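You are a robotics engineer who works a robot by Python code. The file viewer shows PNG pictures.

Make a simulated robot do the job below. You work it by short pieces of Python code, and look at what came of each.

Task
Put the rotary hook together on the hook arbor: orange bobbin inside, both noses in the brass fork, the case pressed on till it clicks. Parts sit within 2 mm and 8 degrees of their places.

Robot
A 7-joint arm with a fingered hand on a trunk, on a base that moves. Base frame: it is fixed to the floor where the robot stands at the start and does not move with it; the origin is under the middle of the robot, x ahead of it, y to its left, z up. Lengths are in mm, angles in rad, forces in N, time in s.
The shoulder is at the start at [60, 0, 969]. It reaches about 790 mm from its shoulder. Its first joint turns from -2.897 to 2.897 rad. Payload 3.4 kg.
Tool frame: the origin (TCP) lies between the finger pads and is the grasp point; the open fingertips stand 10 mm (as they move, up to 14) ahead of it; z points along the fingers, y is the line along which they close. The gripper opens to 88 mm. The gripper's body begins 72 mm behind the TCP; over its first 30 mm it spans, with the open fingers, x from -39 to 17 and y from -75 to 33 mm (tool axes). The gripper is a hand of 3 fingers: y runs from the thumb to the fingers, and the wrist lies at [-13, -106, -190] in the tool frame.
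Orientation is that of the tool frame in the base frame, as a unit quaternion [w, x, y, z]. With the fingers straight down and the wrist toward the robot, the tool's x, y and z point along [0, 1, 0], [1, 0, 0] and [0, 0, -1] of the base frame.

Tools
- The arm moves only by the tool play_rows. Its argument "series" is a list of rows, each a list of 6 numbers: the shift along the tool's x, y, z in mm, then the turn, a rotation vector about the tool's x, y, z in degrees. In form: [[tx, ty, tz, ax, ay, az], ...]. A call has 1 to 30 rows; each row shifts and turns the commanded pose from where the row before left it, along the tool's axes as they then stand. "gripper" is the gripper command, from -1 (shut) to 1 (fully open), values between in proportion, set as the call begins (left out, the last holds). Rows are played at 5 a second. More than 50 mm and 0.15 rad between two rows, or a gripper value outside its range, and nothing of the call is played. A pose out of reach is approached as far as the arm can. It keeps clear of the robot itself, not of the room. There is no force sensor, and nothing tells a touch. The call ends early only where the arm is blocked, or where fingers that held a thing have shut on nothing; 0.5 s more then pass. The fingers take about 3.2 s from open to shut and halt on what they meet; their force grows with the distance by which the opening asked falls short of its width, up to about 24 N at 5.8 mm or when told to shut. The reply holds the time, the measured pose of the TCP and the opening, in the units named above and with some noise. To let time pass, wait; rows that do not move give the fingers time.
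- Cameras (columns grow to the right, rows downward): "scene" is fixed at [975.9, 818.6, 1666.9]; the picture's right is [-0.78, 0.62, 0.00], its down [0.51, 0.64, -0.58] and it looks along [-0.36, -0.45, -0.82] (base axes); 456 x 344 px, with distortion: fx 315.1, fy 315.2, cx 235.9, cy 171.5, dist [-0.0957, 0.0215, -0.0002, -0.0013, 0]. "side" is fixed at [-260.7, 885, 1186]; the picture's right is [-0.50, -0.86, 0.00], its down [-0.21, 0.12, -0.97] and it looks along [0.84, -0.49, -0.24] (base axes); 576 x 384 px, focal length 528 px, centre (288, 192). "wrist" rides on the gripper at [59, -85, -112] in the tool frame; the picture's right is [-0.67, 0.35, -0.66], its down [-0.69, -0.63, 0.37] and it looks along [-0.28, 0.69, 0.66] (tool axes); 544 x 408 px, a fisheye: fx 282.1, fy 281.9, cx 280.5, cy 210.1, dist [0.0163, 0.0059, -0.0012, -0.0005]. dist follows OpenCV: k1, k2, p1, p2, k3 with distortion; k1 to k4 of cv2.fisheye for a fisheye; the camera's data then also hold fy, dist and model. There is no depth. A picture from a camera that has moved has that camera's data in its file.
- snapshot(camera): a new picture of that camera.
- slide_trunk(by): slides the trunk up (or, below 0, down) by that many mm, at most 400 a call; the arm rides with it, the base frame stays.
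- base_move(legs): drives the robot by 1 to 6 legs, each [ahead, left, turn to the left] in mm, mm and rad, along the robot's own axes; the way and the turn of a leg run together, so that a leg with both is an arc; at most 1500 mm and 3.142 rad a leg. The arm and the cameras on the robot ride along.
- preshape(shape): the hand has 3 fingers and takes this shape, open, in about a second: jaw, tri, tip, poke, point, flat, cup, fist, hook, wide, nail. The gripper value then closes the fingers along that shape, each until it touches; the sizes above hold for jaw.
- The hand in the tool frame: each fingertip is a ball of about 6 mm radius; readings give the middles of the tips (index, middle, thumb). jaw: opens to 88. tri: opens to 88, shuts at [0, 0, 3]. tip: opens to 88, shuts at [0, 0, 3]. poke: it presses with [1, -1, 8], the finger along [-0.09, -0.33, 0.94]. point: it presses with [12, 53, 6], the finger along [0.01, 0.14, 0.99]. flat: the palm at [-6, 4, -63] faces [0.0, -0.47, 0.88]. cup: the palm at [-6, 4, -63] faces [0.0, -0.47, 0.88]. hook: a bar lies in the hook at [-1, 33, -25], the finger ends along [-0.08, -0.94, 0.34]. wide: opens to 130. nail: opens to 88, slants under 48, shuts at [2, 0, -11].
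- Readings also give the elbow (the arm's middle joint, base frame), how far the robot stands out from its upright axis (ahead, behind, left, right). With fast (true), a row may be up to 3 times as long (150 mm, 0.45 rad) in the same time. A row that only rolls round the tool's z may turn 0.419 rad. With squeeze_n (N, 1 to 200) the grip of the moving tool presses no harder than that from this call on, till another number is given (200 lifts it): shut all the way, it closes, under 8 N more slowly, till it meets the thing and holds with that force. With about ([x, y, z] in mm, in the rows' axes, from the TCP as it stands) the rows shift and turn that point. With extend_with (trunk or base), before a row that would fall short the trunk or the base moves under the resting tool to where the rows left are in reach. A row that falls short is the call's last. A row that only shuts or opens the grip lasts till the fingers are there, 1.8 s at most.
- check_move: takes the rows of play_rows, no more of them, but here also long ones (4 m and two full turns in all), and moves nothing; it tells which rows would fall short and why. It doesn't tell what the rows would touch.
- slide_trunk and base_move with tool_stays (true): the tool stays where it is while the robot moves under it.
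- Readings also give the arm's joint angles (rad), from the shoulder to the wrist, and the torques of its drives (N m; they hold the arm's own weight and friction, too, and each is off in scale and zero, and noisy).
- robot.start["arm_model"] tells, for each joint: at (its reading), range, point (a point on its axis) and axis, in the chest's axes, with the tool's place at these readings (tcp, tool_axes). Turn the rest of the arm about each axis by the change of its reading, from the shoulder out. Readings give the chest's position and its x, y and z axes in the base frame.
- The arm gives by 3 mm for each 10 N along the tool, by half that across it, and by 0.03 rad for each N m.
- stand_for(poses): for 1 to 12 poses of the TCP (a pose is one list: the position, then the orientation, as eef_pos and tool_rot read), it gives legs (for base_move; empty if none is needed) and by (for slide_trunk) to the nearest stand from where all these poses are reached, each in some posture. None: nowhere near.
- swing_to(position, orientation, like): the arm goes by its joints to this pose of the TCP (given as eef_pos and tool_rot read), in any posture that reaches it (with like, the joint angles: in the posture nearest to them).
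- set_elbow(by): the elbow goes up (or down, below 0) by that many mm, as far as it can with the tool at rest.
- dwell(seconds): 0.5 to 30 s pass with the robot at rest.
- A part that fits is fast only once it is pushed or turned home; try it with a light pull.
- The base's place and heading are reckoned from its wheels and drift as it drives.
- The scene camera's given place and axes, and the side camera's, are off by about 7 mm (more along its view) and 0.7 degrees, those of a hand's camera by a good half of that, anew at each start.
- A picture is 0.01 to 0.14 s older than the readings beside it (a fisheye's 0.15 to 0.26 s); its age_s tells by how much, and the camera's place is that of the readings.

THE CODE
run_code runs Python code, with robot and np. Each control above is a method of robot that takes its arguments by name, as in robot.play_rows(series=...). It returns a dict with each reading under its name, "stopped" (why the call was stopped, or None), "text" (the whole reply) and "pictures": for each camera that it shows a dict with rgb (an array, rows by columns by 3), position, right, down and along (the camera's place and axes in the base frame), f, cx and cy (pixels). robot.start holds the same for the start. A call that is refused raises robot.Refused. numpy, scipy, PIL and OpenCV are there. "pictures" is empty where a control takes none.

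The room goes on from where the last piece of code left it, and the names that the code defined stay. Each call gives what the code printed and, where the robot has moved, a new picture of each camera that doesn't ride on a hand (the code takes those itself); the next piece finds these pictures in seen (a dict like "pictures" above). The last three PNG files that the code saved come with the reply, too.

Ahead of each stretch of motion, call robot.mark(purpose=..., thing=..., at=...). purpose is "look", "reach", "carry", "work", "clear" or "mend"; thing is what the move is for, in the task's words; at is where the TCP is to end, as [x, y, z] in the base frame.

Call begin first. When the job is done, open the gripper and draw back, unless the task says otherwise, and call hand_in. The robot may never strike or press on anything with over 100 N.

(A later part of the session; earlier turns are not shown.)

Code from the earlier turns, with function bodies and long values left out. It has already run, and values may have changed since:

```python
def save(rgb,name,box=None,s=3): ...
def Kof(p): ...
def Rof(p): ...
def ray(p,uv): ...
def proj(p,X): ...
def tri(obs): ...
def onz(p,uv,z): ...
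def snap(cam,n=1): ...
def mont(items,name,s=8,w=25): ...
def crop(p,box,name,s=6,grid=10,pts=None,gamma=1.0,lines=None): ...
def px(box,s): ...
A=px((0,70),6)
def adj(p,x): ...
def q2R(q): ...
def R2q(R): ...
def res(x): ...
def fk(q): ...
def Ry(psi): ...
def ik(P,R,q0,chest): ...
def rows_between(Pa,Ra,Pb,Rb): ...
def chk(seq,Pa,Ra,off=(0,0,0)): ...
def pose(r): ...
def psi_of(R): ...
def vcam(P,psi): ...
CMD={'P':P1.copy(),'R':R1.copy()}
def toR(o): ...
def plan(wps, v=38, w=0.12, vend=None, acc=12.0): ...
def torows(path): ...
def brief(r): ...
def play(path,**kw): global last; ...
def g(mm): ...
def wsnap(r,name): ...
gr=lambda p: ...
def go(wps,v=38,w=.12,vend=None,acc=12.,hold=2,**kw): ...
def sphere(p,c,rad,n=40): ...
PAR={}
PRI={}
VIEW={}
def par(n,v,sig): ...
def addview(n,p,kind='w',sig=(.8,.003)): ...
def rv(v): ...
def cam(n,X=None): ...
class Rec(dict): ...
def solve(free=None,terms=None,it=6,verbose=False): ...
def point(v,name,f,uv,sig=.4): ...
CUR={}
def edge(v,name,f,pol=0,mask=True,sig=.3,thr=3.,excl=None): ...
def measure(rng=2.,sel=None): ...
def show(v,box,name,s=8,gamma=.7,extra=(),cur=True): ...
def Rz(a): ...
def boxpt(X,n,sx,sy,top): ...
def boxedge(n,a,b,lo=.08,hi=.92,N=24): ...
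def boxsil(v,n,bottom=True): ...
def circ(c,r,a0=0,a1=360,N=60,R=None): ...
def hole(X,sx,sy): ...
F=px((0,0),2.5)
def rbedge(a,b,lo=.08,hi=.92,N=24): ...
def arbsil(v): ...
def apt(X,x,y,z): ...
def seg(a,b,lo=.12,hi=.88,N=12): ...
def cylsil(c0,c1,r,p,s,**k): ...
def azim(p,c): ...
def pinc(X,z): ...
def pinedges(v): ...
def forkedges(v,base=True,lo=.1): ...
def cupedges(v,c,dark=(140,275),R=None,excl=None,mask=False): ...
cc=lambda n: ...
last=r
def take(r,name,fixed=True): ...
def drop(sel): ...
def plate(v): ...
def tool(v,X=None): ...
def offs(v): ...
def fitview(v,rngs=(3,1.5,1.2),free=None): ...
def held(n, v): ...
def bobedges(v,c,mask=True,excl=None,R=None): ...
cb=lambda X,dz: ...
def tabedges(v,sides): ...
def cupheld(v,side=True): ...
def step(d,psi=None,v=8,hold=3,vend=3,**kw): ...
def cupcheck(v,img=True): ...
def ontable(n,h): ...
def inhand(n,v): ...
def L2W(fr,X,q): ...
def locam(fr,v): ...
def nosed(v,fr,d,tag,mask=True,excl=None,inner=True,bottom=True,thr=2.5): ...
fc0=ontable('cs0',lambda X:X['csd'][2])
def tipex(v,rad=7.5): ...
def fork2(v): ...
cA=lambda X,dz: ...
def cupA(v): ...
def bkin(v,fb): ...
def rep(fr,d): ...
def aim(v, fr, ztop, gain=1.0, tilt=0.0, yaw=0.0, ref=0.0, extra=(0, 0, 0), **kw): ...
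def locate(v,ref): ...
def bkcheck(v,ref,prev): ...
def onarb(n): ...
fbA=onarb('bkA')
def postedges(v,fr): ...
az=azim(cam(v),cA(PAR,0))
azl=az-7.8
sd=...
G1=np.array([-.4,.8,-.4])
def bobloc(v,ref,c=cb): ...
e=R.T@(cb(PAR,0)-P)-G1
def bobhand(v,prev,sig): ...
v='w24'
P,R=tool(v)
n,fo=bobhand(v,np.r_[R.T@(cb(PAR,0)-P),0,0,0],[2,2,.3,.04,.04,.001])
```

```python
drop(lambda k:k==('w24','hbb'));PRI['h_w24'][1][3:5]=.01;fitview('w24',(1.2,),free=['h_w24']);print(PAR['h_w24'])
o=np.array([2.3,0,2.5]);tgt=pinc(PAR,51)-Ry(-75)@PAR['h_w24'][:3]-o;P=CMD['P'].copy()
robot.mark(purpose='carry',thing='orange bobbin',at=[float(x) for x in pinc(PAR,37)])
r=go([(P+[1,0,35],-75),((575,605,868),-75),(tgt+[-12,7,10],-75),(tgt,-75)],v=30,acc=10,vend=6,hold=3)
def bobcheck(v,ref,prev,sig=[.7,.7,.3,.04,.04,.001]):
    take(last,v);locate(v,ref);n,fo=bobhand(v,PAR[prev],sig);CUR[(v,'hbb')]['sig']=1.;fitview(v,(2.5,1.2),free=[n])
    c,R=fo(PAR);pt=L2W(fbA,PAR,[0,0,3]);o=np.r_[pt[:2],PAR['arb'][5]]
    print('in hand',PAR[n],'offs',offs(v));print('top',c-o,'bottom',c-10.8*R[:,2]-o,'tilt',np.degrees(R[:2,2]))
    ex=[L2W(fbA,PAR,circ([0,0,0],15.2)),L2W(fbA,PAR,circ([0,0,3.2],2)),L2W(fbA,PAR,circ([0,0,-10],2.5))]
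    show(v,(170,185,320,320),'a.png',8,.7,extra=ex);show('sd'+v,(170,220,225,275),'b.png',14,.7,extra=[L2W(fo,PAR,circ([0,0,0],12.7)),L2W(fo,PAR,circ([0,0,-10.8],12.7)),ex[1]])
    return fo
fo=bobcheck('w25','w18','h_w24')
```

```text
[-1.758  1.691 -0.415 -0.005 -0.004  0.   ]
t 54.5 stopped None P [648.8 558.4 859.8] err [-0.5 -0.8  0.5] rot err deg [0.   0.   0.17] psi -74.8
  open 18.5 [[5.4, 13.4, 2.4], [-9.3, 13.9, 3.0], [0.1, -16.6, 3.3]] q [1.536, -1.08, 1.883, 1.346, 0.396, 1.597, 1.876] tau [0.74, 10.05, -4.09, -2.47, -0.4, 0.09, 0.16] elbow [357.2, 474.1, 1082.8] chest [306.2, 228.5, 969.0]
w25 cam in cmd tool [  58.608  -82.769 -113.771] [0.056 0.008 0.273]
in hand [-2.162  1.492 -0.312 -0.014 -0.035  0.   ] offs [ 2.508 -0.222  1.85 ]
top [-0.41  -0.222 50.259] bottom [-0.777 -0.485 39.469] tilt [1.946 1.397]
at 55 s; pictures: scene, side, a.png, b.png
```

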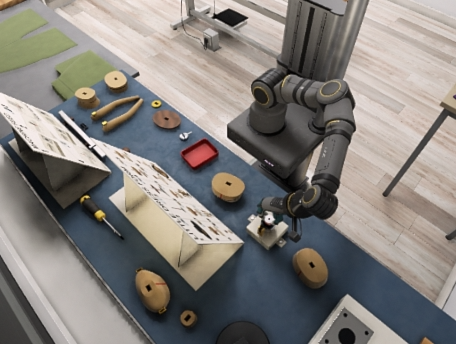

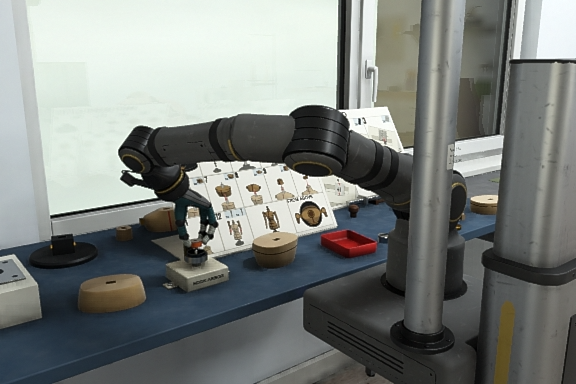

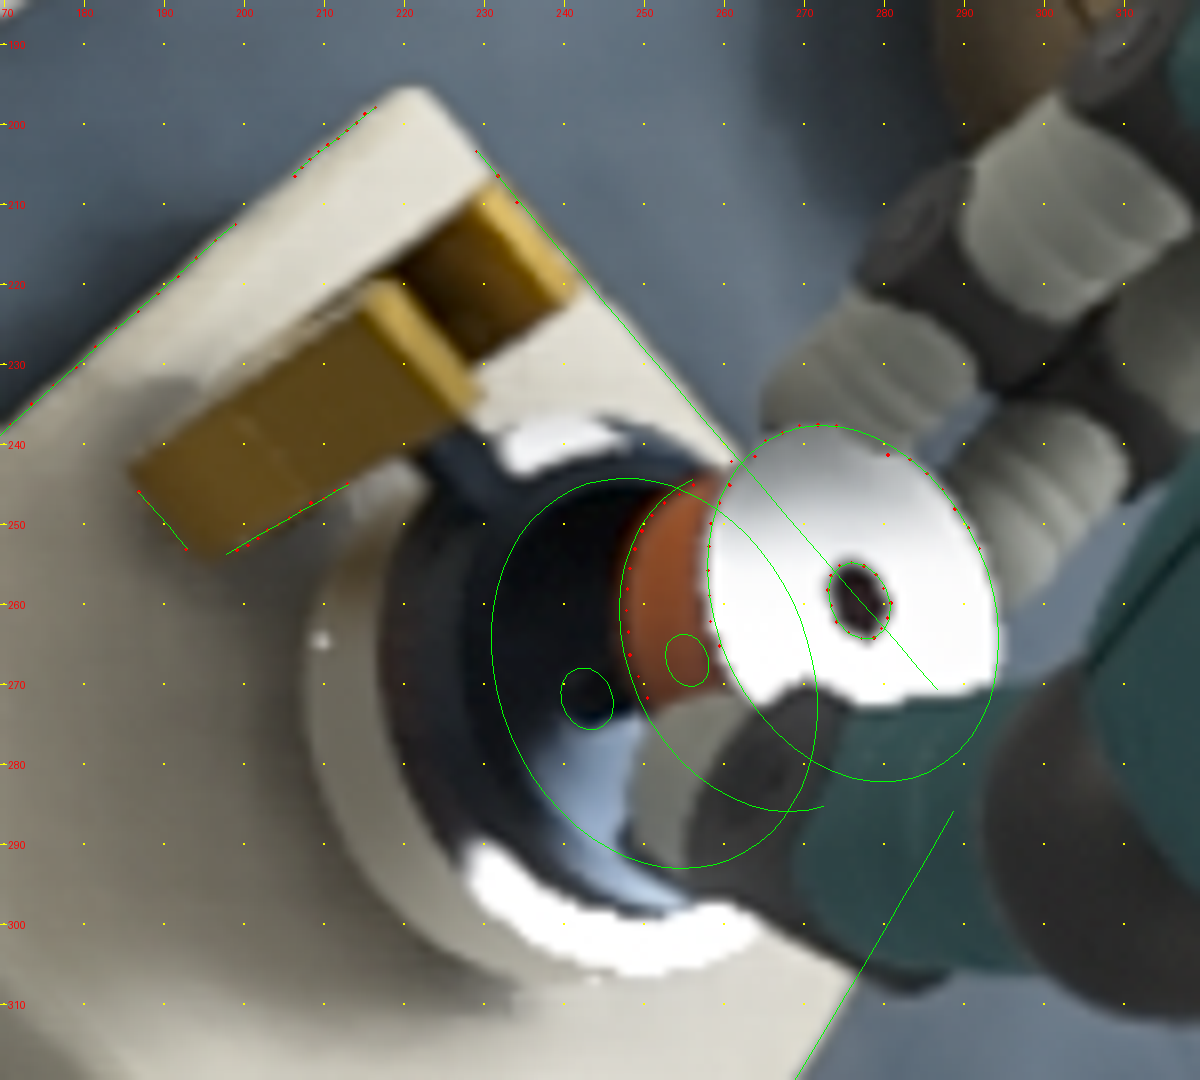

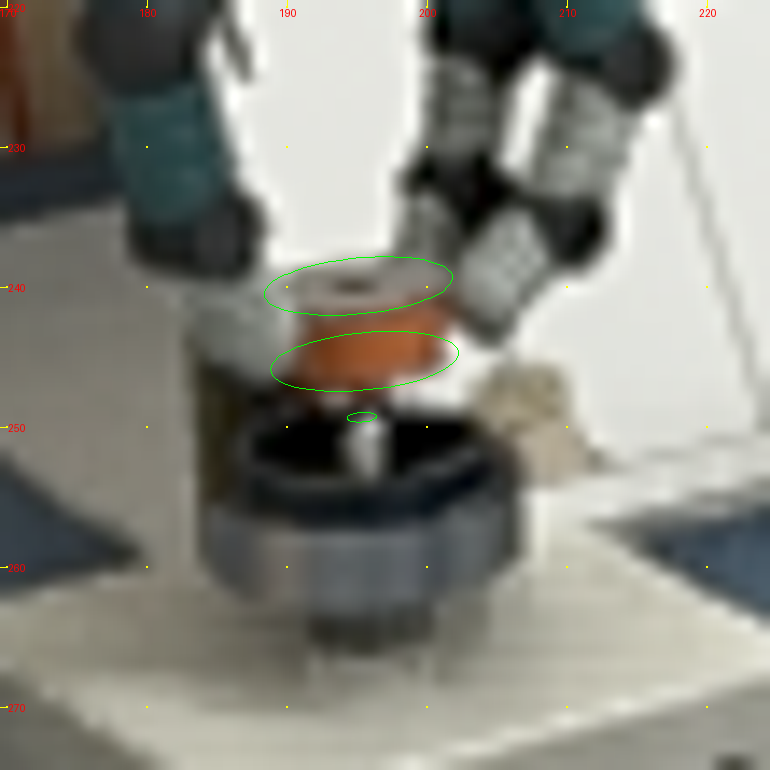

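```python
step([.35,0,-7],v=3.5);fo=bobcheck('w26','w25','h_w25')
```

```text
t 55.8 stopped None P [651.3 556.3 852.9] err [ 1.6 -2.9  0.6] rot err deg [0.   0.   0.17] psi -74.8
  open 18.5 [[5.4, 13.4, 2.4], [-9.3, 13.9, 3.0], [0.1, -16.6, 3.3]] q [1.538, -1.093, 1.89, 1.354, 0.405, 1.581, 1.88] tau [1.73, 9.74, -3.77, -2.85, -0.35, -0.03, 0.1] elbow [359.6, 474.9, 1080.3] chest [306.2, 228.5, 969.0]
w26 cam in cmd tool [  58.184  -80.605 -112.771] [ 0.087 -0.163  0.182]
in hand [-2.04   1.549 -0.165 -0.014 -0.041  0.   ] offs [ 2.887 -1.222  1.578]
top [ 0.45  -1.244 42.834] bottom [ 0.043 -1.51  32.045] tilt [2.159 1.412]
at 56 s; pictures: scene, side, a.png, b.png
```

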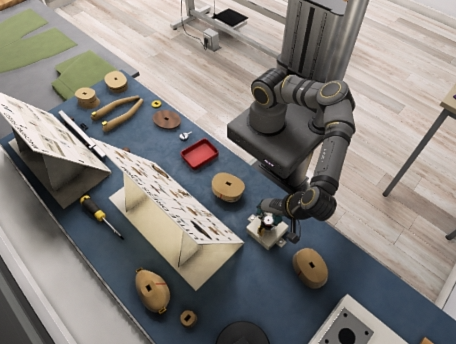

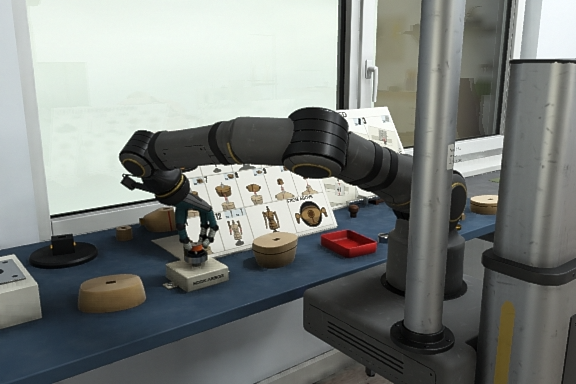

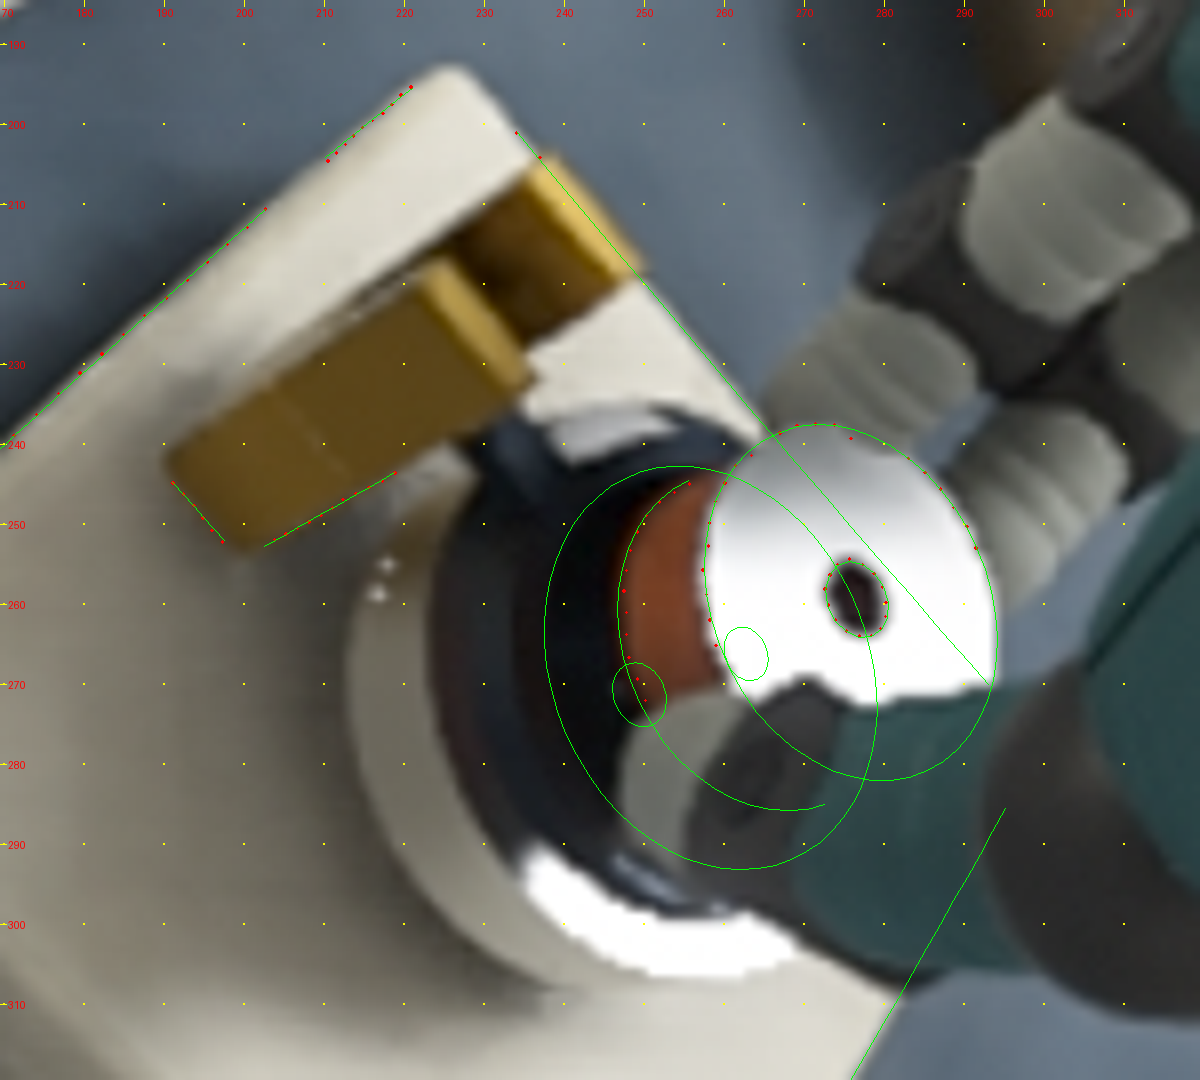

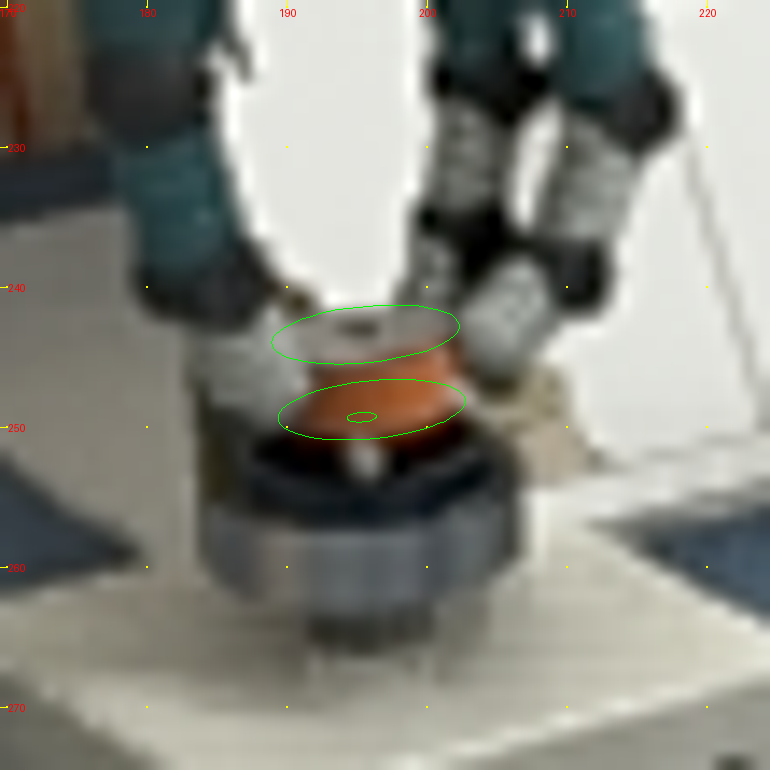

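```python
P=CMD['P'];go([(P+[-.35,.9,-.8],-75),(P+[-.35,.9,-3.8],-75)],v=1.8,acc=1.5,vend=1.8,hold=3);fo=bobcheck('w27','w26','h_w26')
```

```text
t 57.1 stopped None P [649.7 557.8 848.9] err [ 0.4 -2.3  0.4] rot err deg [0.   0.   0.17] psi -74.8
  open 18.5 [[5.4, 13.4, 2.4], [-9.3, 13.9, 3.0], [0.1, -16.6, 3.3]] q [1.538, -1.1, 1.895, 1.351, 0.41, 1.578, 1.885] tau [1.31, 10.16, -4.22, -2.63, -0.42, 0.1, 0.09] elbow [356.7, 474.4, 1077.7] chest [306.2, 228.5, 969.0]
w27 cam in cmd tool [  58.305  -82.022 -113.671] [ 0.059 -0.216  0.201]
in hand [-2.016  1.64  -0.104 -0.011 -0.047  0.   ] offs [ 2.497 -0.137  1.583]
top [-0.243  0.66  38.98 ] bottom [-0.719  0.385 28.194] tilt [2.525 1.461]
at 57 s; pictures: scene, side, a.png, b.png
```

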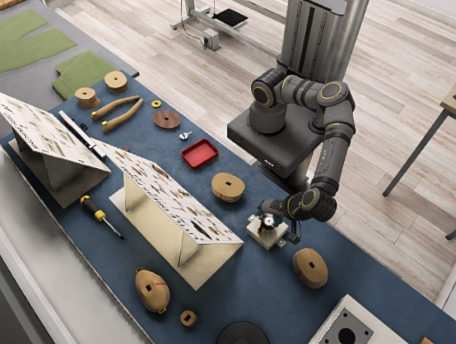

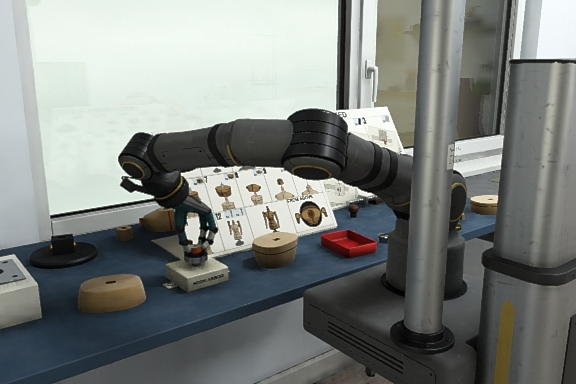

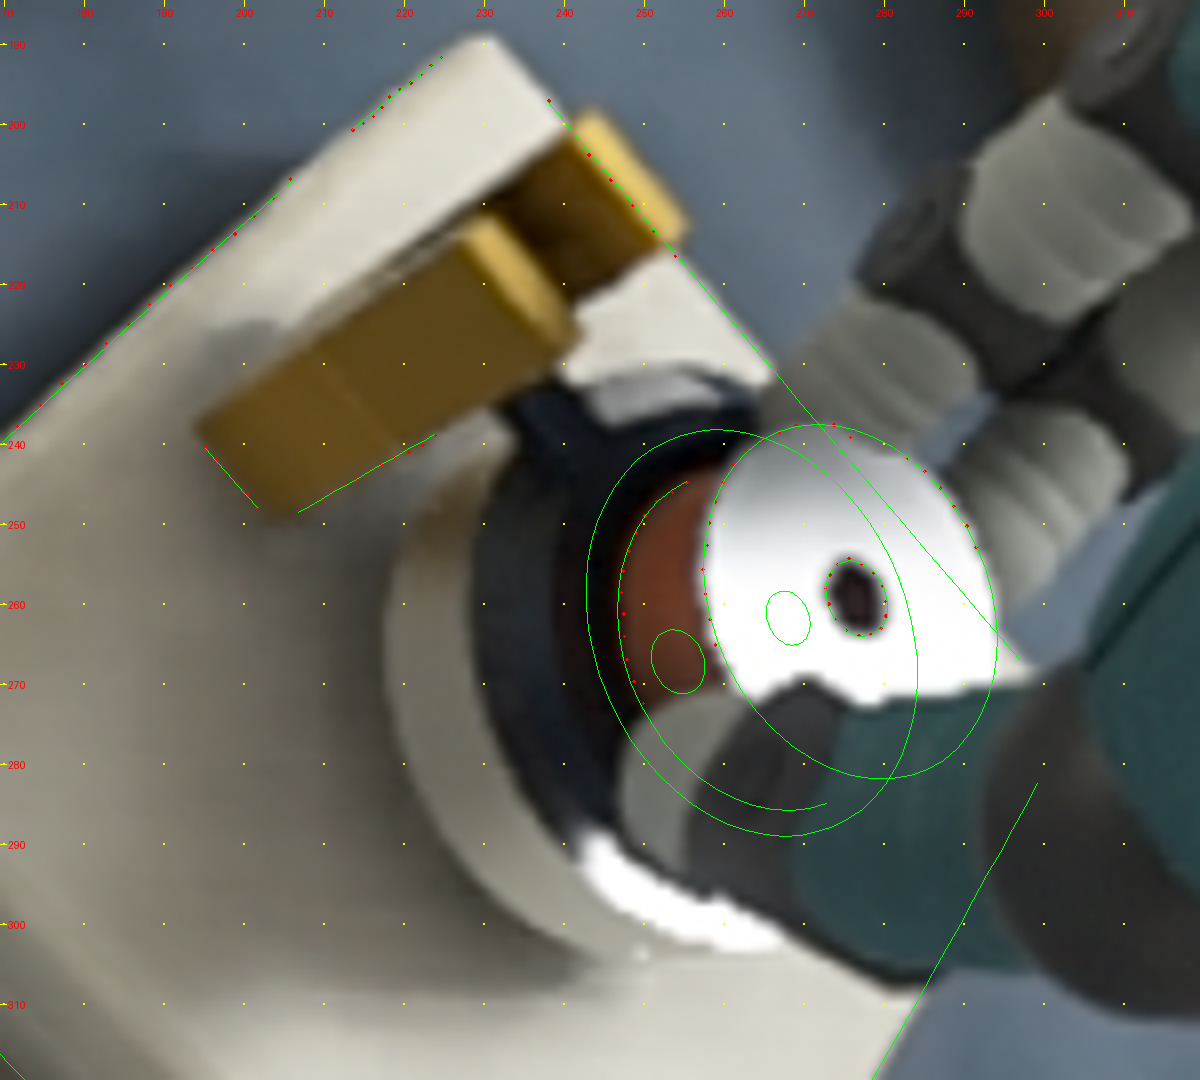

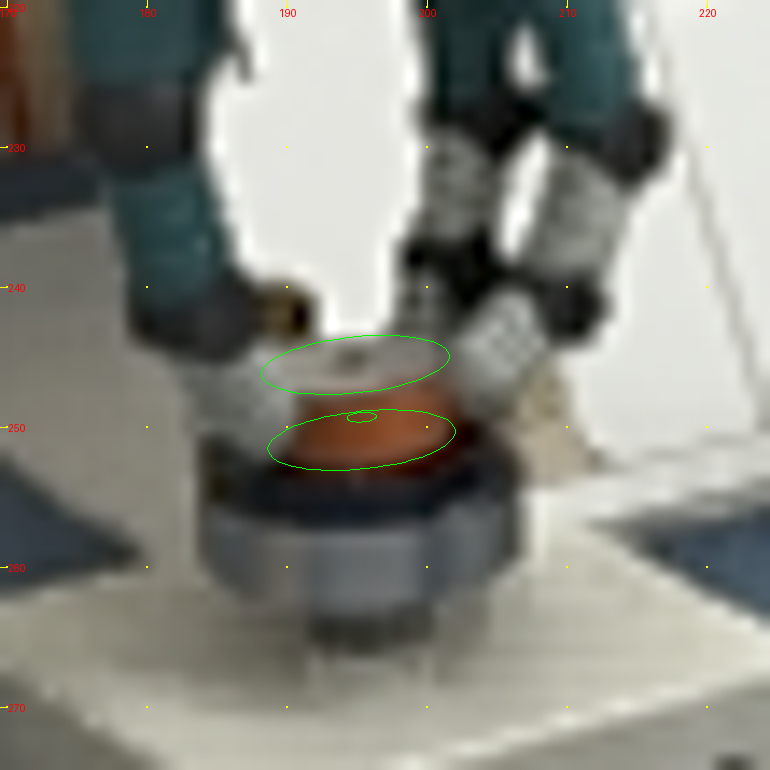

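```python
step([.2,-.5,-2.7],v=2,hold=3);fo=bobcheck('w28','w27','h_w27')
c,R=fo(PAR)
if c[2]-PAR['arb'][5]<37.8 and np.degrees(np.linalg.norm(R[:2,2]))<5:
    robot.mark(purpose='clear',thing='orange bobbin',at=[float(x) for x in CMD['P']])
    r=play([(CMD['P'],CMD['R'])]*2,gripper=g(38))
    v='w29';take(r,v);locate(v,'w28');par('boA',[0,0,29,0,0,0],[.4,.4,2,.03,.03,.001]);foA=onarb('boA')
    ex=[L2W(foA,PAR,circ([0,0,0],12.7)),L2W(fbA,PAR,circ([0,0,0],17.9))]
    show(v,(170,185,320,320),'c.png',8,.6,extra=ex,cur=False);show('sd'+v,(170,220,225,275),'d.png',14,.7,extra=ex)
```

```text
t 58.2 stopped None P [651.6 557.2 847.8] err [ 2.1 -2.4  2. ] rot err deg [ 0.01 -0.11  0.17] psi -74.8
  open 18.6 [[5.4, 13.4, 2.4], [-9.3, 13.9, 3.0], [0.1, -16.6, 3.3]] q [1.543, -1.103, 1.897, 1.349, 0.412, 1.576, 1.883] tau [0.96, 9.42, -3.03, -1.95, -0.09, -0.13, 0.1] elbow [358.9, 476.0, 1077.6] chest [306.0, 228.4, 969.0]
w28 cam in cmd tool [  59.65   -81.247 -115.371] [-0.052 -0.275  0.174]
in hand [-2.102  1.545 -0.124 -0.023 -0.044  0.   ] offs [ 3.802 -0.079  2.849]
top [ 1.154  0.287 37.568] bottom [ 0.741 -0.122 26.784] tilt [2.191 2.171]
t 60.2 stopped None P [651.2 558.2 846.4] err [ 1.7 -1.4  0.6] rot err deg [0.   0.   0.17] psi -74.8
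  open 37.6 [[4.9, 24.7, 3.1], [-9.0, 25.2, 3.7], [0.3, -25.9, 2.7]] q [1.543, -1.105, 1.899, 1.349, 0.414, 1.573, 1.885] tau [1.05, 10.26, -4.12, -2.4, -0.43, 0.04, 0.12] elbow [358.9, 476.0, 1077.6] chest [306.2, 228.5, 969.0]
w29 cam in cmd tool [  59.136  -82.42  -114.371] [-0.001 -0.18   0.169]
at 60 s; pictures: scene, side, b.png, c.png, d.png
```

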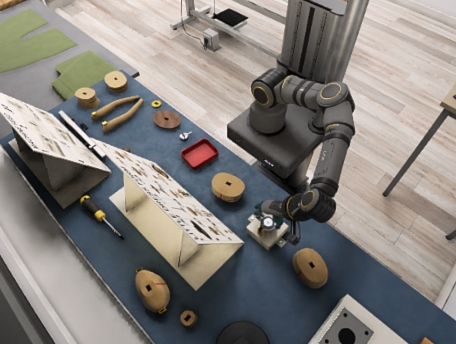

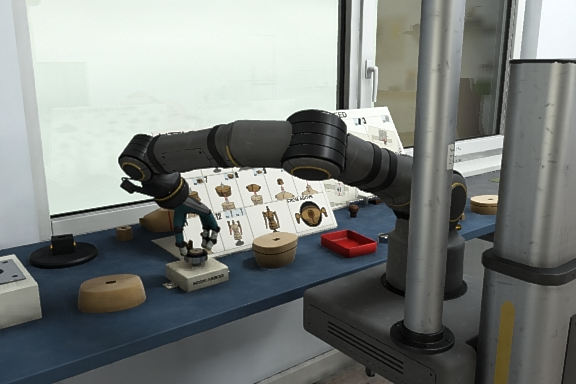

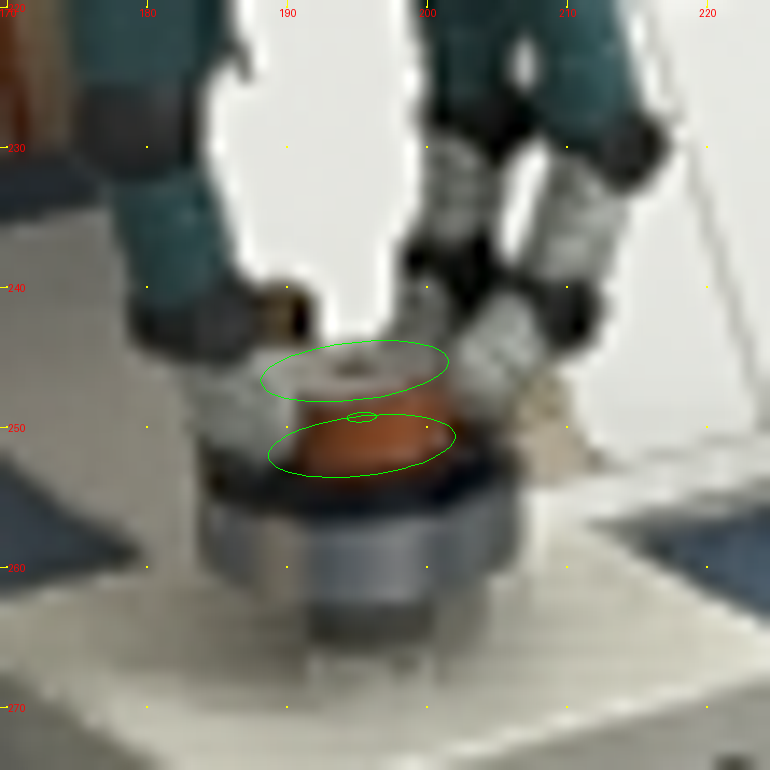

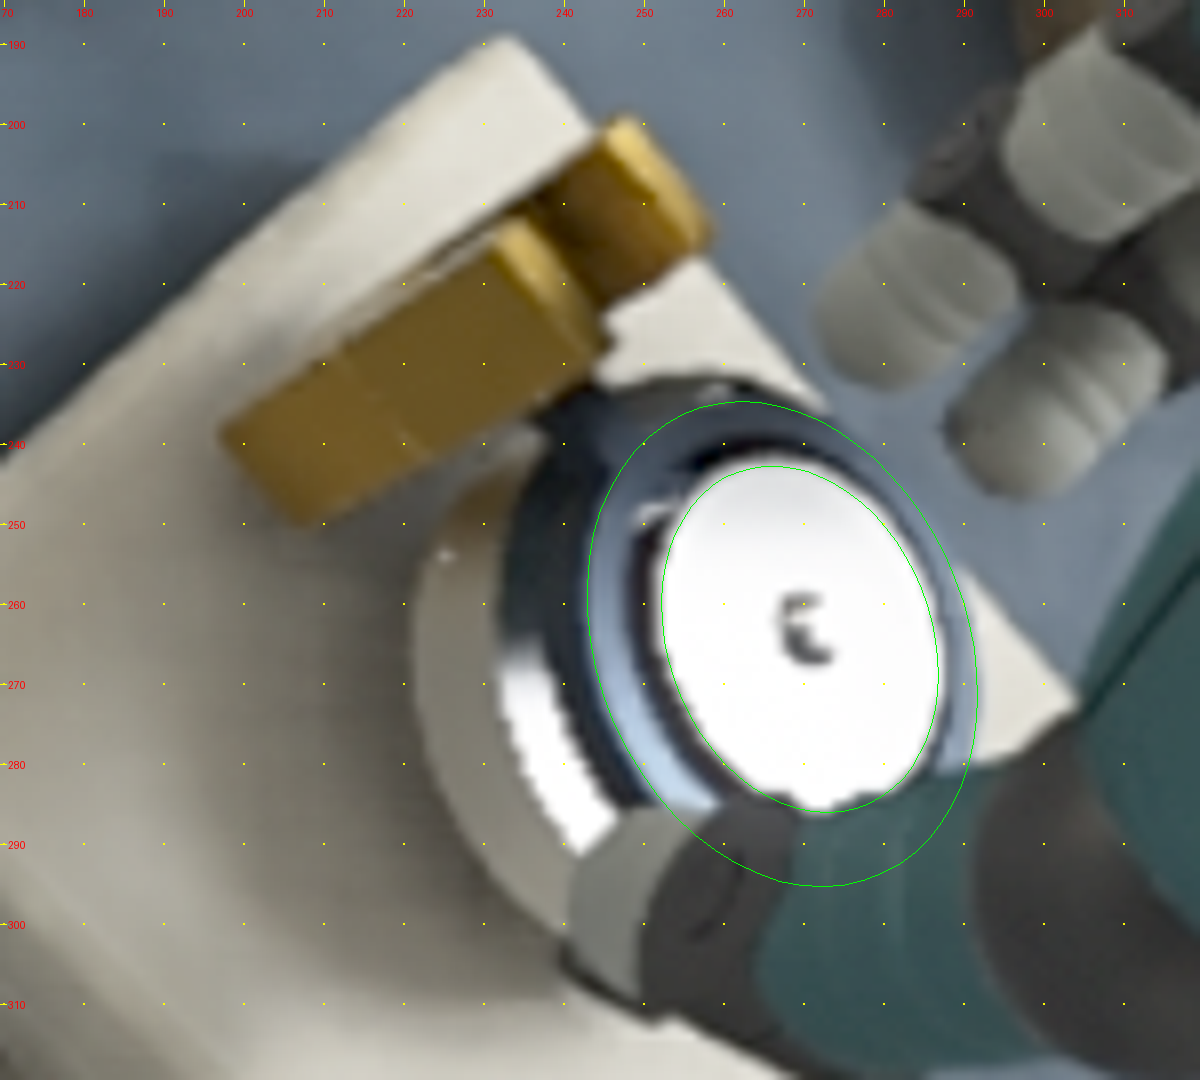

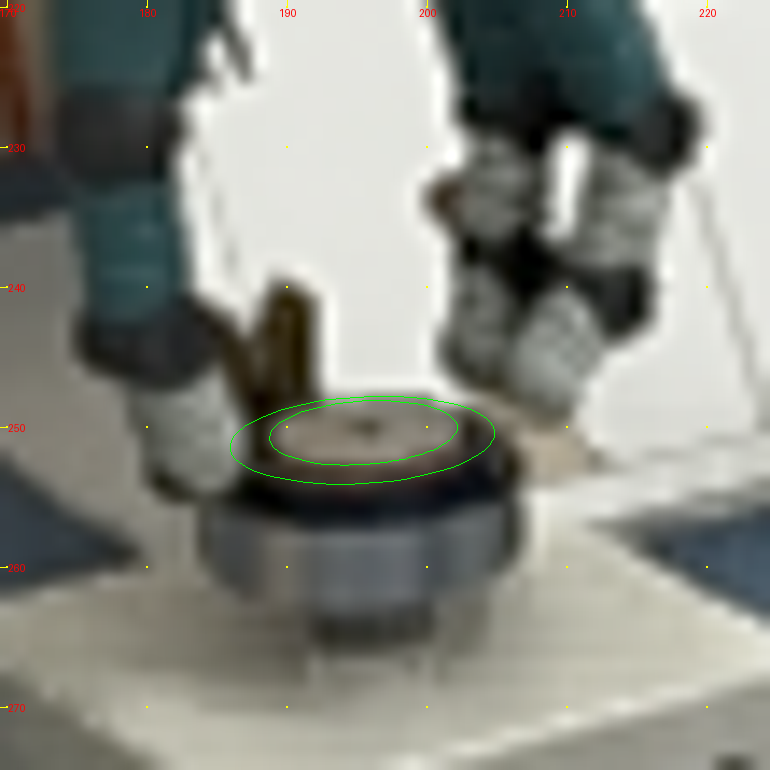

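```python
p=cam('w13')
print([onz(p,F(*uv),782).round(1) for uv in[(283,106),(360,175),(445,241)]])
print(tri([(p,F(481,210)),(cam('sc0'),A(1083,497))]),tri([(p,F(290,42)),(cam('sc0'),A(1228,407))]))
print(PAR['cs0'],PAR['csd'],fc0(PAR)[0])
crop(p,(100,0,240,110),'a.png',8,lines=[proj(p,[[580,y,z],[700,y,z]]) for y,z in[(150,782)]])
tgt=fc0(PAR)[0]+[0,0,30];P=CMD['P'].copy()
wps=[(P+[0,0,30],-75),((660,420,905),-72),((685,220,920),-45),((690,80,915),5),((660,75,880),55),(tgt+[0,-2,15],82),(tgt,86)]
path=plan(wps,v=47,w=.145,acc=16,vend=14);print(len(path),robot.check_move(series=torows(path)[:30])['text'])
q=np.array(last['joint angles'])
for P_,R_ in path[::3]+path[-1:]:
    q,e=ik(Rz(-.142)@(P_-last['chest position']),Rz(-.142)@R_,q,np.zeros(3));print(P_.round(),round(psi_of(R_)),q.round(2),round(e,2))
```

```text
[array([599.5, 160.7, 782. ]), array([645.1, 158. , 782. ]), array([687.9, 160. , 782. ])]
(array([694.469, 159.39 , 803.946]), [array([1.2, 1.7]), array([ 0.4, -0.3])]) (array([592.739, 159.42 , 808.541]), [array([0.3, 0.5]), array([ 0.1, -0.1])])
[642.486  94.563   3.122] [14.661 14.    15.576 35.     2.2    2.     0.   ] [642.486  94.563 797.609]
27 every row is in reach
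fingertips at the last pose, as now bent (base frame): [[639.0, 117.0, 825.0], [653.0, 116.0, 824.0], [641.0, 66.0, 825.0]]
[650. 560. 861.] -75 [ 1.67 -0.89  2.22  1.32  0.12  1.57  2.07] 0.0
[657. 459. 901.] -73 [ 1.6  -0.49  2.19  1.74 -0.19  1.41  2.07] 0.0
[672. 325. 914.] -63 [ 1.71  0.1   2.23  2.16 -0.75  1.29  2.08] 0.0
[686. 200. 920.] -41 [ 2.18  0.57  2.32  2.42 -1.15  1.07  1.58] 0.0
[689. 115. 918.] -16 [ 2.44  0.74  2.13  2.39 -1.07  0.72  0.72] 0.0
[690.  80. 914.] 8 [ 2.38  0.83  1.89  2.23 -0.71  0.7  -0.16] 0.0
[678.  76. 901.] 32 [ 2.3   0.82  1.72  2.11 -0.34  0.83 -0.89] 0.0
[660.  75. 879.] 56 [ 2.15  0.73  1.49  2.01 -0.09  1.03 -1.49] 0.0
[643.  91. 849.] 79 [ 1.93  0.65  1.24  1.97 -0.01  1.18 -1.91] 0.0
[642.  95. 828.] 86 [ 1.74  0.6   1.04  1.96  0.05  1.19 -2.09] 0.0
at 60 s; pictures: scene, side, a.png
```

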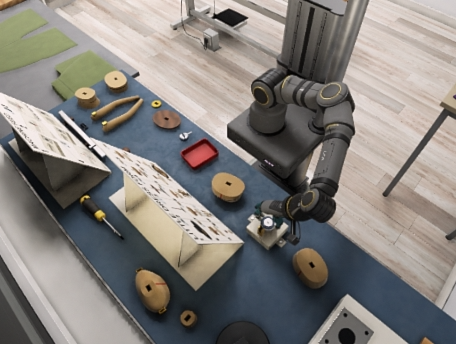

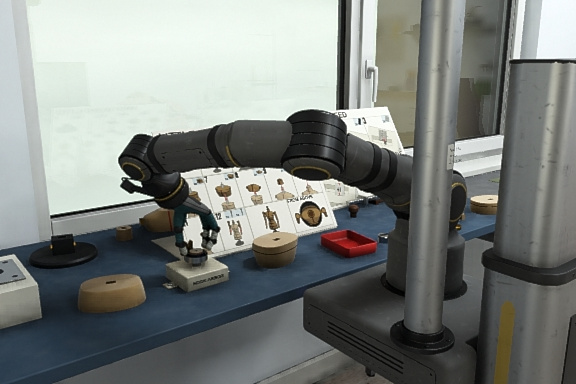

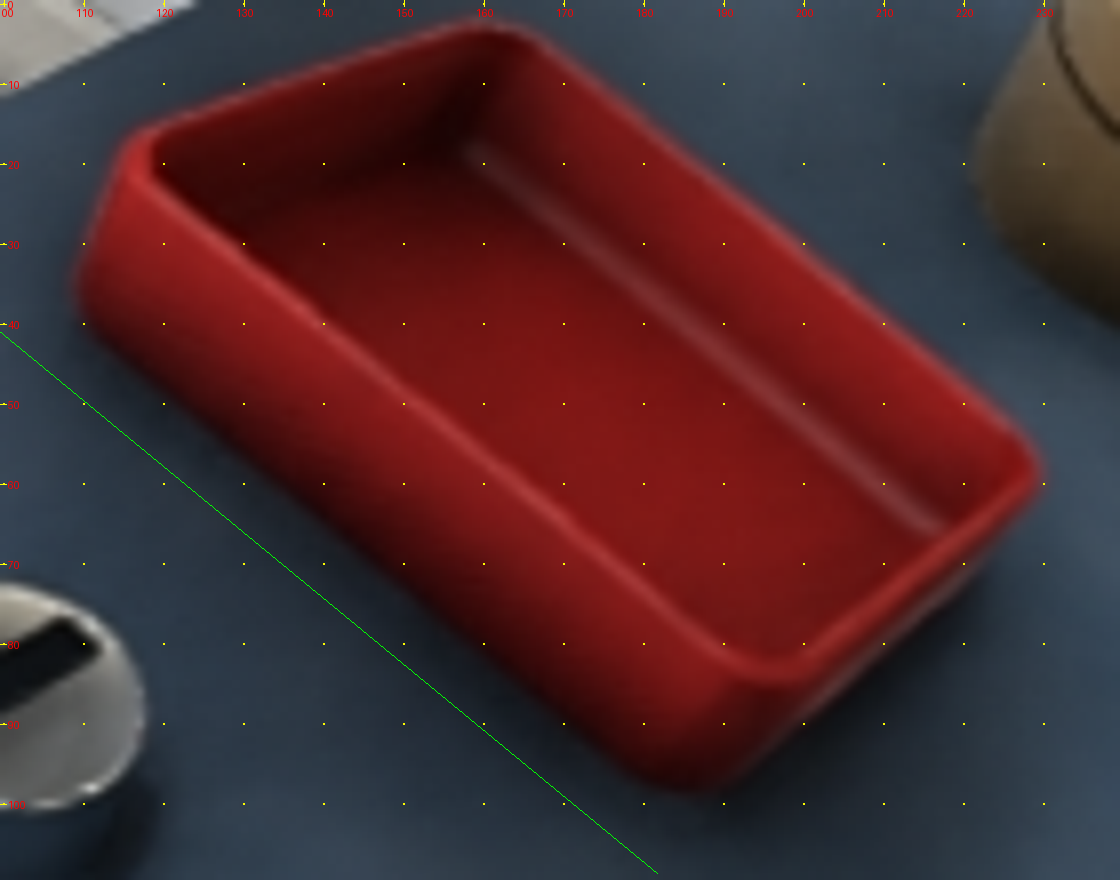

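```python
robot.mark(purpose='reach',thing='bobbin case',at=[float(x) for x in fc0(PAR)[0]])
r=play(path+[path[-1]]*3,gripper=g(42))
v='w30';take(r,v);PRI['v_'+v][1][:]=[2]*3+[.005]*3;save(VIEW[v]['rgb'],'a.png',None,2.5)
PAR['cs0'][2]=3.07;PAR['csd'][3:]=[34,2.5,2,.5]
nosed(v,fc0,'csd','cs',inner=False,excl=tipex(v),mask=False);show(v,(180,200,320,330),'b.png',8,.6)
```

```text
t 66.3 stopped None P [643.1  90.8 828.5] err [ 0.6 -3.8  0.9] rot err deg [ 0.23  0.11 -0.24] psi 85.8
  open 41.5 [[4.9, 27.3, 3.3], [-8.9, 26.6, 3.1], [0.0, -27.9, 2.9]] q [0.375, 0.419, -0.569, 1.943, 0.693, 1.408, -2.632] tau [0.65, -8.47, -0.92, -3.77, 0.18, 0.31, 0.21] elbow [489.4, 188.3, 1195.1] chest [307.8, 228.0, 969.4]
w30 cam in cmd tool [  59.05   -88.598 -113.691] [ 0.22  -0.063 -0.095]
at 66 s; pictures: scene, side, a.png, b.png
```

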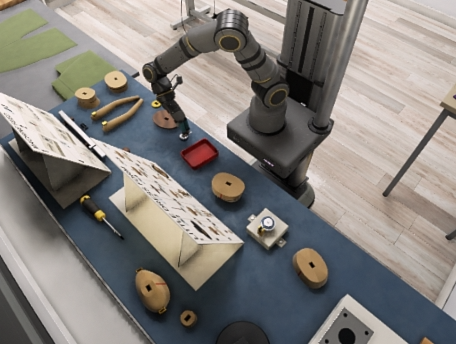

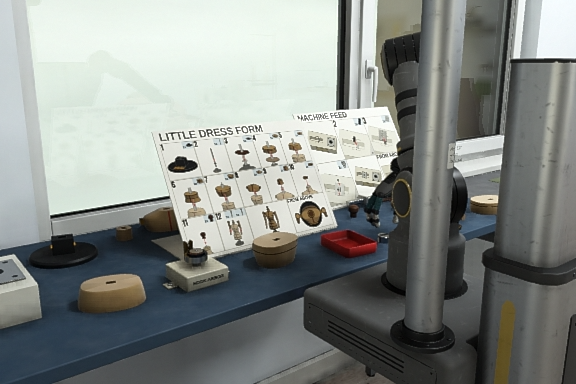

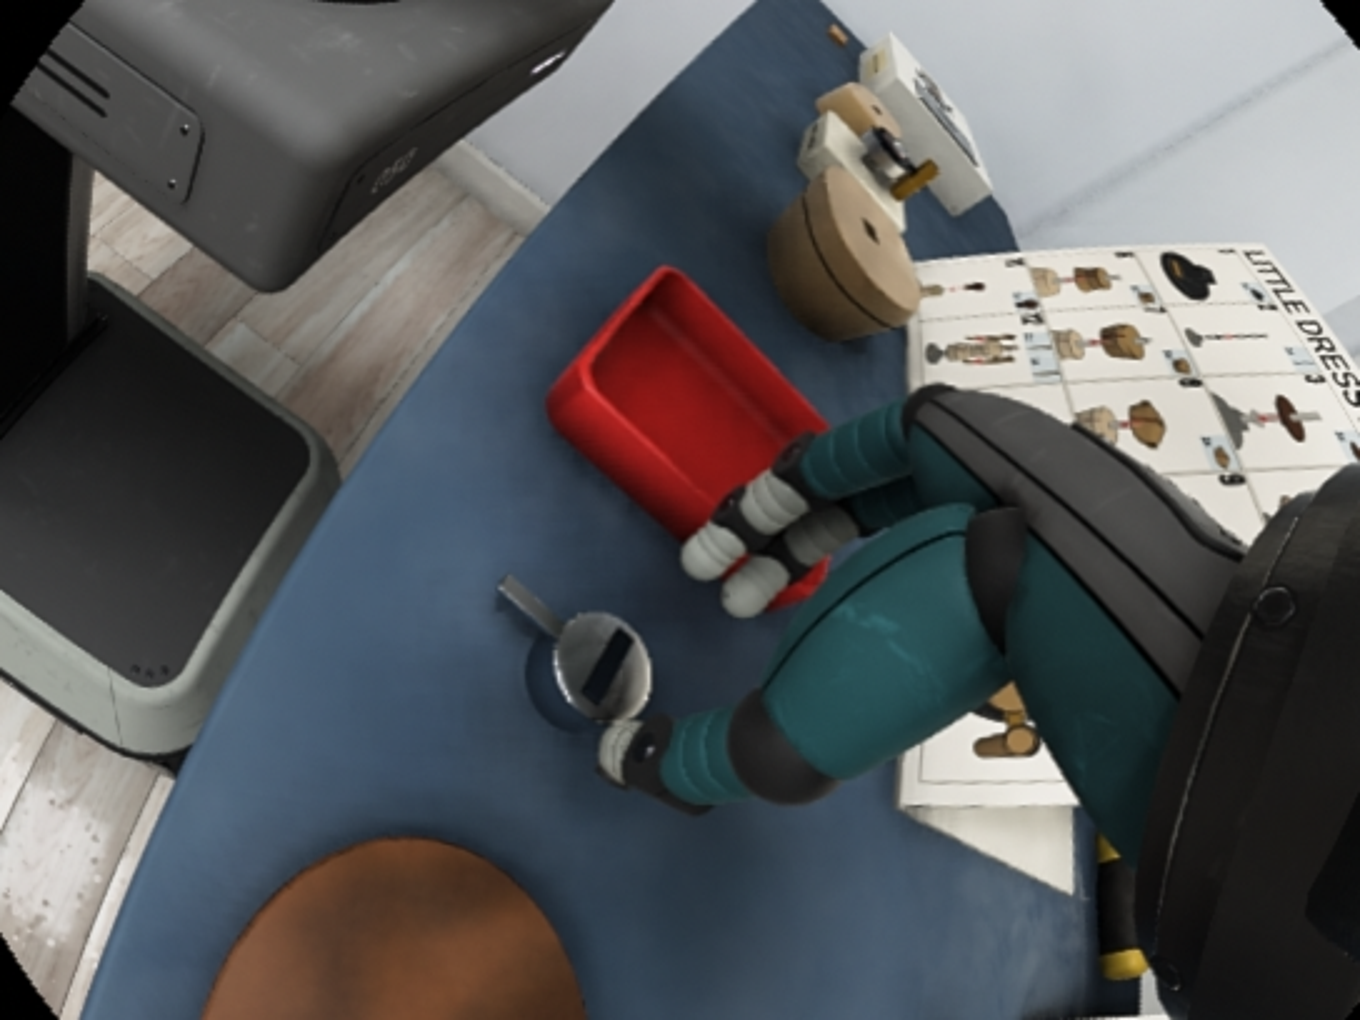

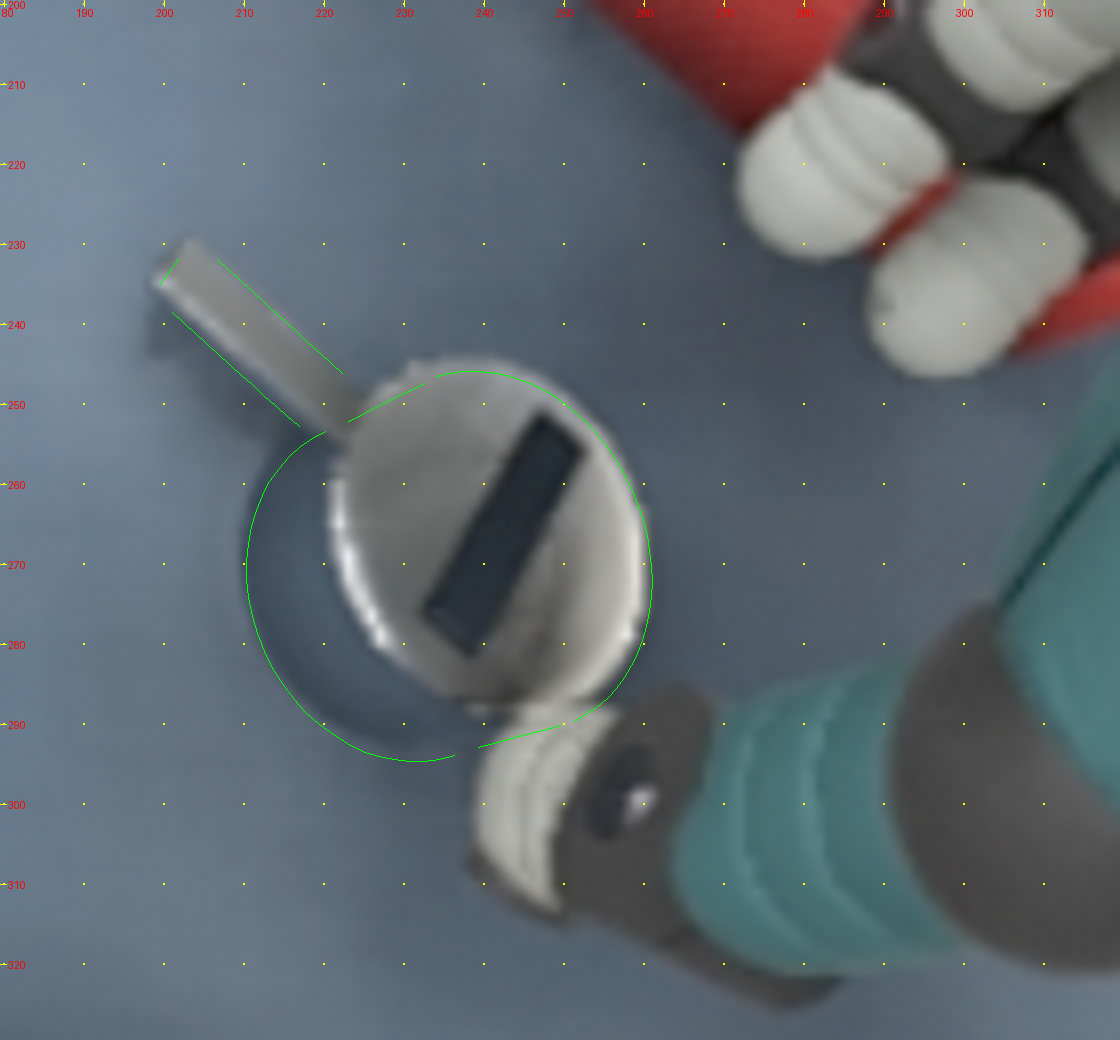

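```python
par('latch',[2.7,10.5,1.,0,0],[.7,1.5,.7,.1,.1])
def latch(v,fr,excl=None):
    lc=locam(fr,v)
    lp=lambda X,sx,sy,z:np.array([X['latch'][3]+sx*X['latch'][0],X['latch'][4]+sy*X['latch'][1],z*X['latch'][2]])
    for s_ in(-1,1):
        zx=float(lc[0]*s_<3);zy=float(lc[1]*s_<10)
        edge(v,f'lx{s_}',lambda X,p,s_=s_,z=zx:L2W(fr,X,seg(lp(X,s_,-1,z),lp(X,s_,1,z))),mask=False,excl=excl,sig=.2,thr=4)
        edge(v,f'ly{s_}',lambda X,p,s_=s_,z=zy:L2W(fr,X,seg(lp(X,-1,s_,z),lp(X,1,s_,z),.25,.75,4)),mask=False,excl=excl,sig=.2,thr=4)
v='w30';PAR['v_'+v][:3]=[.5,-1,0]
point(v,'wood1',lambda X:X['p_wood1'],F(870,230),.6);point(v,'b1TL',lambda X:X['p_b1TL'],F(1264,243),.8);point(v,'wood2',lambda X:X['p_wood2'],F(876,111),.8)
latch(v,fc0);latch('w13',fc0);latch('w14',fc0)
def frozen_edge(v,name,f,**k): edge(v,name,f,**k)
par('disc',[647,-21,47,790],[5,5,5,2])
fitview(v,(2.5,),free=['v_'+v])
for rng in(2,1.2,1.): measure(rng,lambda k:k[0]==v or k[1][0]=='l');sd=solve(it=3)
for k in['csd','cs0','latch','v_'+v]: print(k,PAR[k],sd[k])
G2=np.array([-1.2,1.3,-.6]);P,R=tool(v);e=R.T@(fc0(PAR)[0]-P)-G2;print(offs(v),e)
show(v,(180,200,320,330),'b.png',7,.6)
psi=np.degrees(PAR['cs0'][2])-90;print(psi)
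P=CMD['P'].copy();d=R@e
r=go([(P+d*[.8,.8,.5],psi),(P+d,psi)],v=10,acc=6,vend=3,hold=3)
v='w31';take(r,v);PRI['v_'+v]=(PAR['v_w30'].copy(),np.array([.8]*3+[.002]*3));PAR['v_'+v]=PAR['v_w30'].copy()
nosed(v,fc0,'csd','cs',inner=False,excl=tipex(v),mask=False);latch(v,fc0);fitview(v,(2.5,1.5,1),free=['v_'+v])
P,R=tool(v);e=R.T@(fc0(PAR)[0]-P)-G2;print(offs(v),e)
show(v,(200,190,330,320),'a.png',8,.6);save(VIEW[v]['rgb'],'c.png',None,2)
```

```text
csd [14.622 14.    15.758 33.211  2.149  2.01   0.172] [0.053 1.    0.113 0.245 0.207 0.629 0.396]
cs0 [642.221  94.651   3.084] [0.519 0.544 0.006]
latch [ 2.578 10.513  2.433  0.118  0.013] [0.054 0.103 0.153 0.055 0.074]
v_w30 [ 0.78  -0.664  0.019  0.001 -0.001  0.001] [0.858 0.619 0.695 0.002 0.004 0.002]
[ 0.61  -3.484  1.615] [ 2.377  2.051 31.875]
86.72528891142795
t 68.0 stopped None P [641.   93.3 796.8] err [ 0.7 -3.6  1.1] rot err deg [ 0.01  0.34 -0.05] psi 86.7
  open 41.5 [[4.9, 27.3, 3.3], [-8.9, 26.6, 3.1], [0.0, -27.9, 2.9]] q [0.391, 0.492, -0.539, 1.962, 0.724, 1.342, -2.693] tau [0.71, -8.55, -0.2, -3.41, 0.17, 0.33, 0.16] elbow [509.2, 181.2, 1185.2] chest [307.8, 228.0, 969.4]
w31 cam in cmd tool [  57.596  -89.662 -115.46 ] [-0.25   0.273 -0.087]
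[ 1.028 -3.793  2.128] [0.419 0.265 0.498]
at 68 s; pictures: scene, side, b.png, a.png, c.png
```

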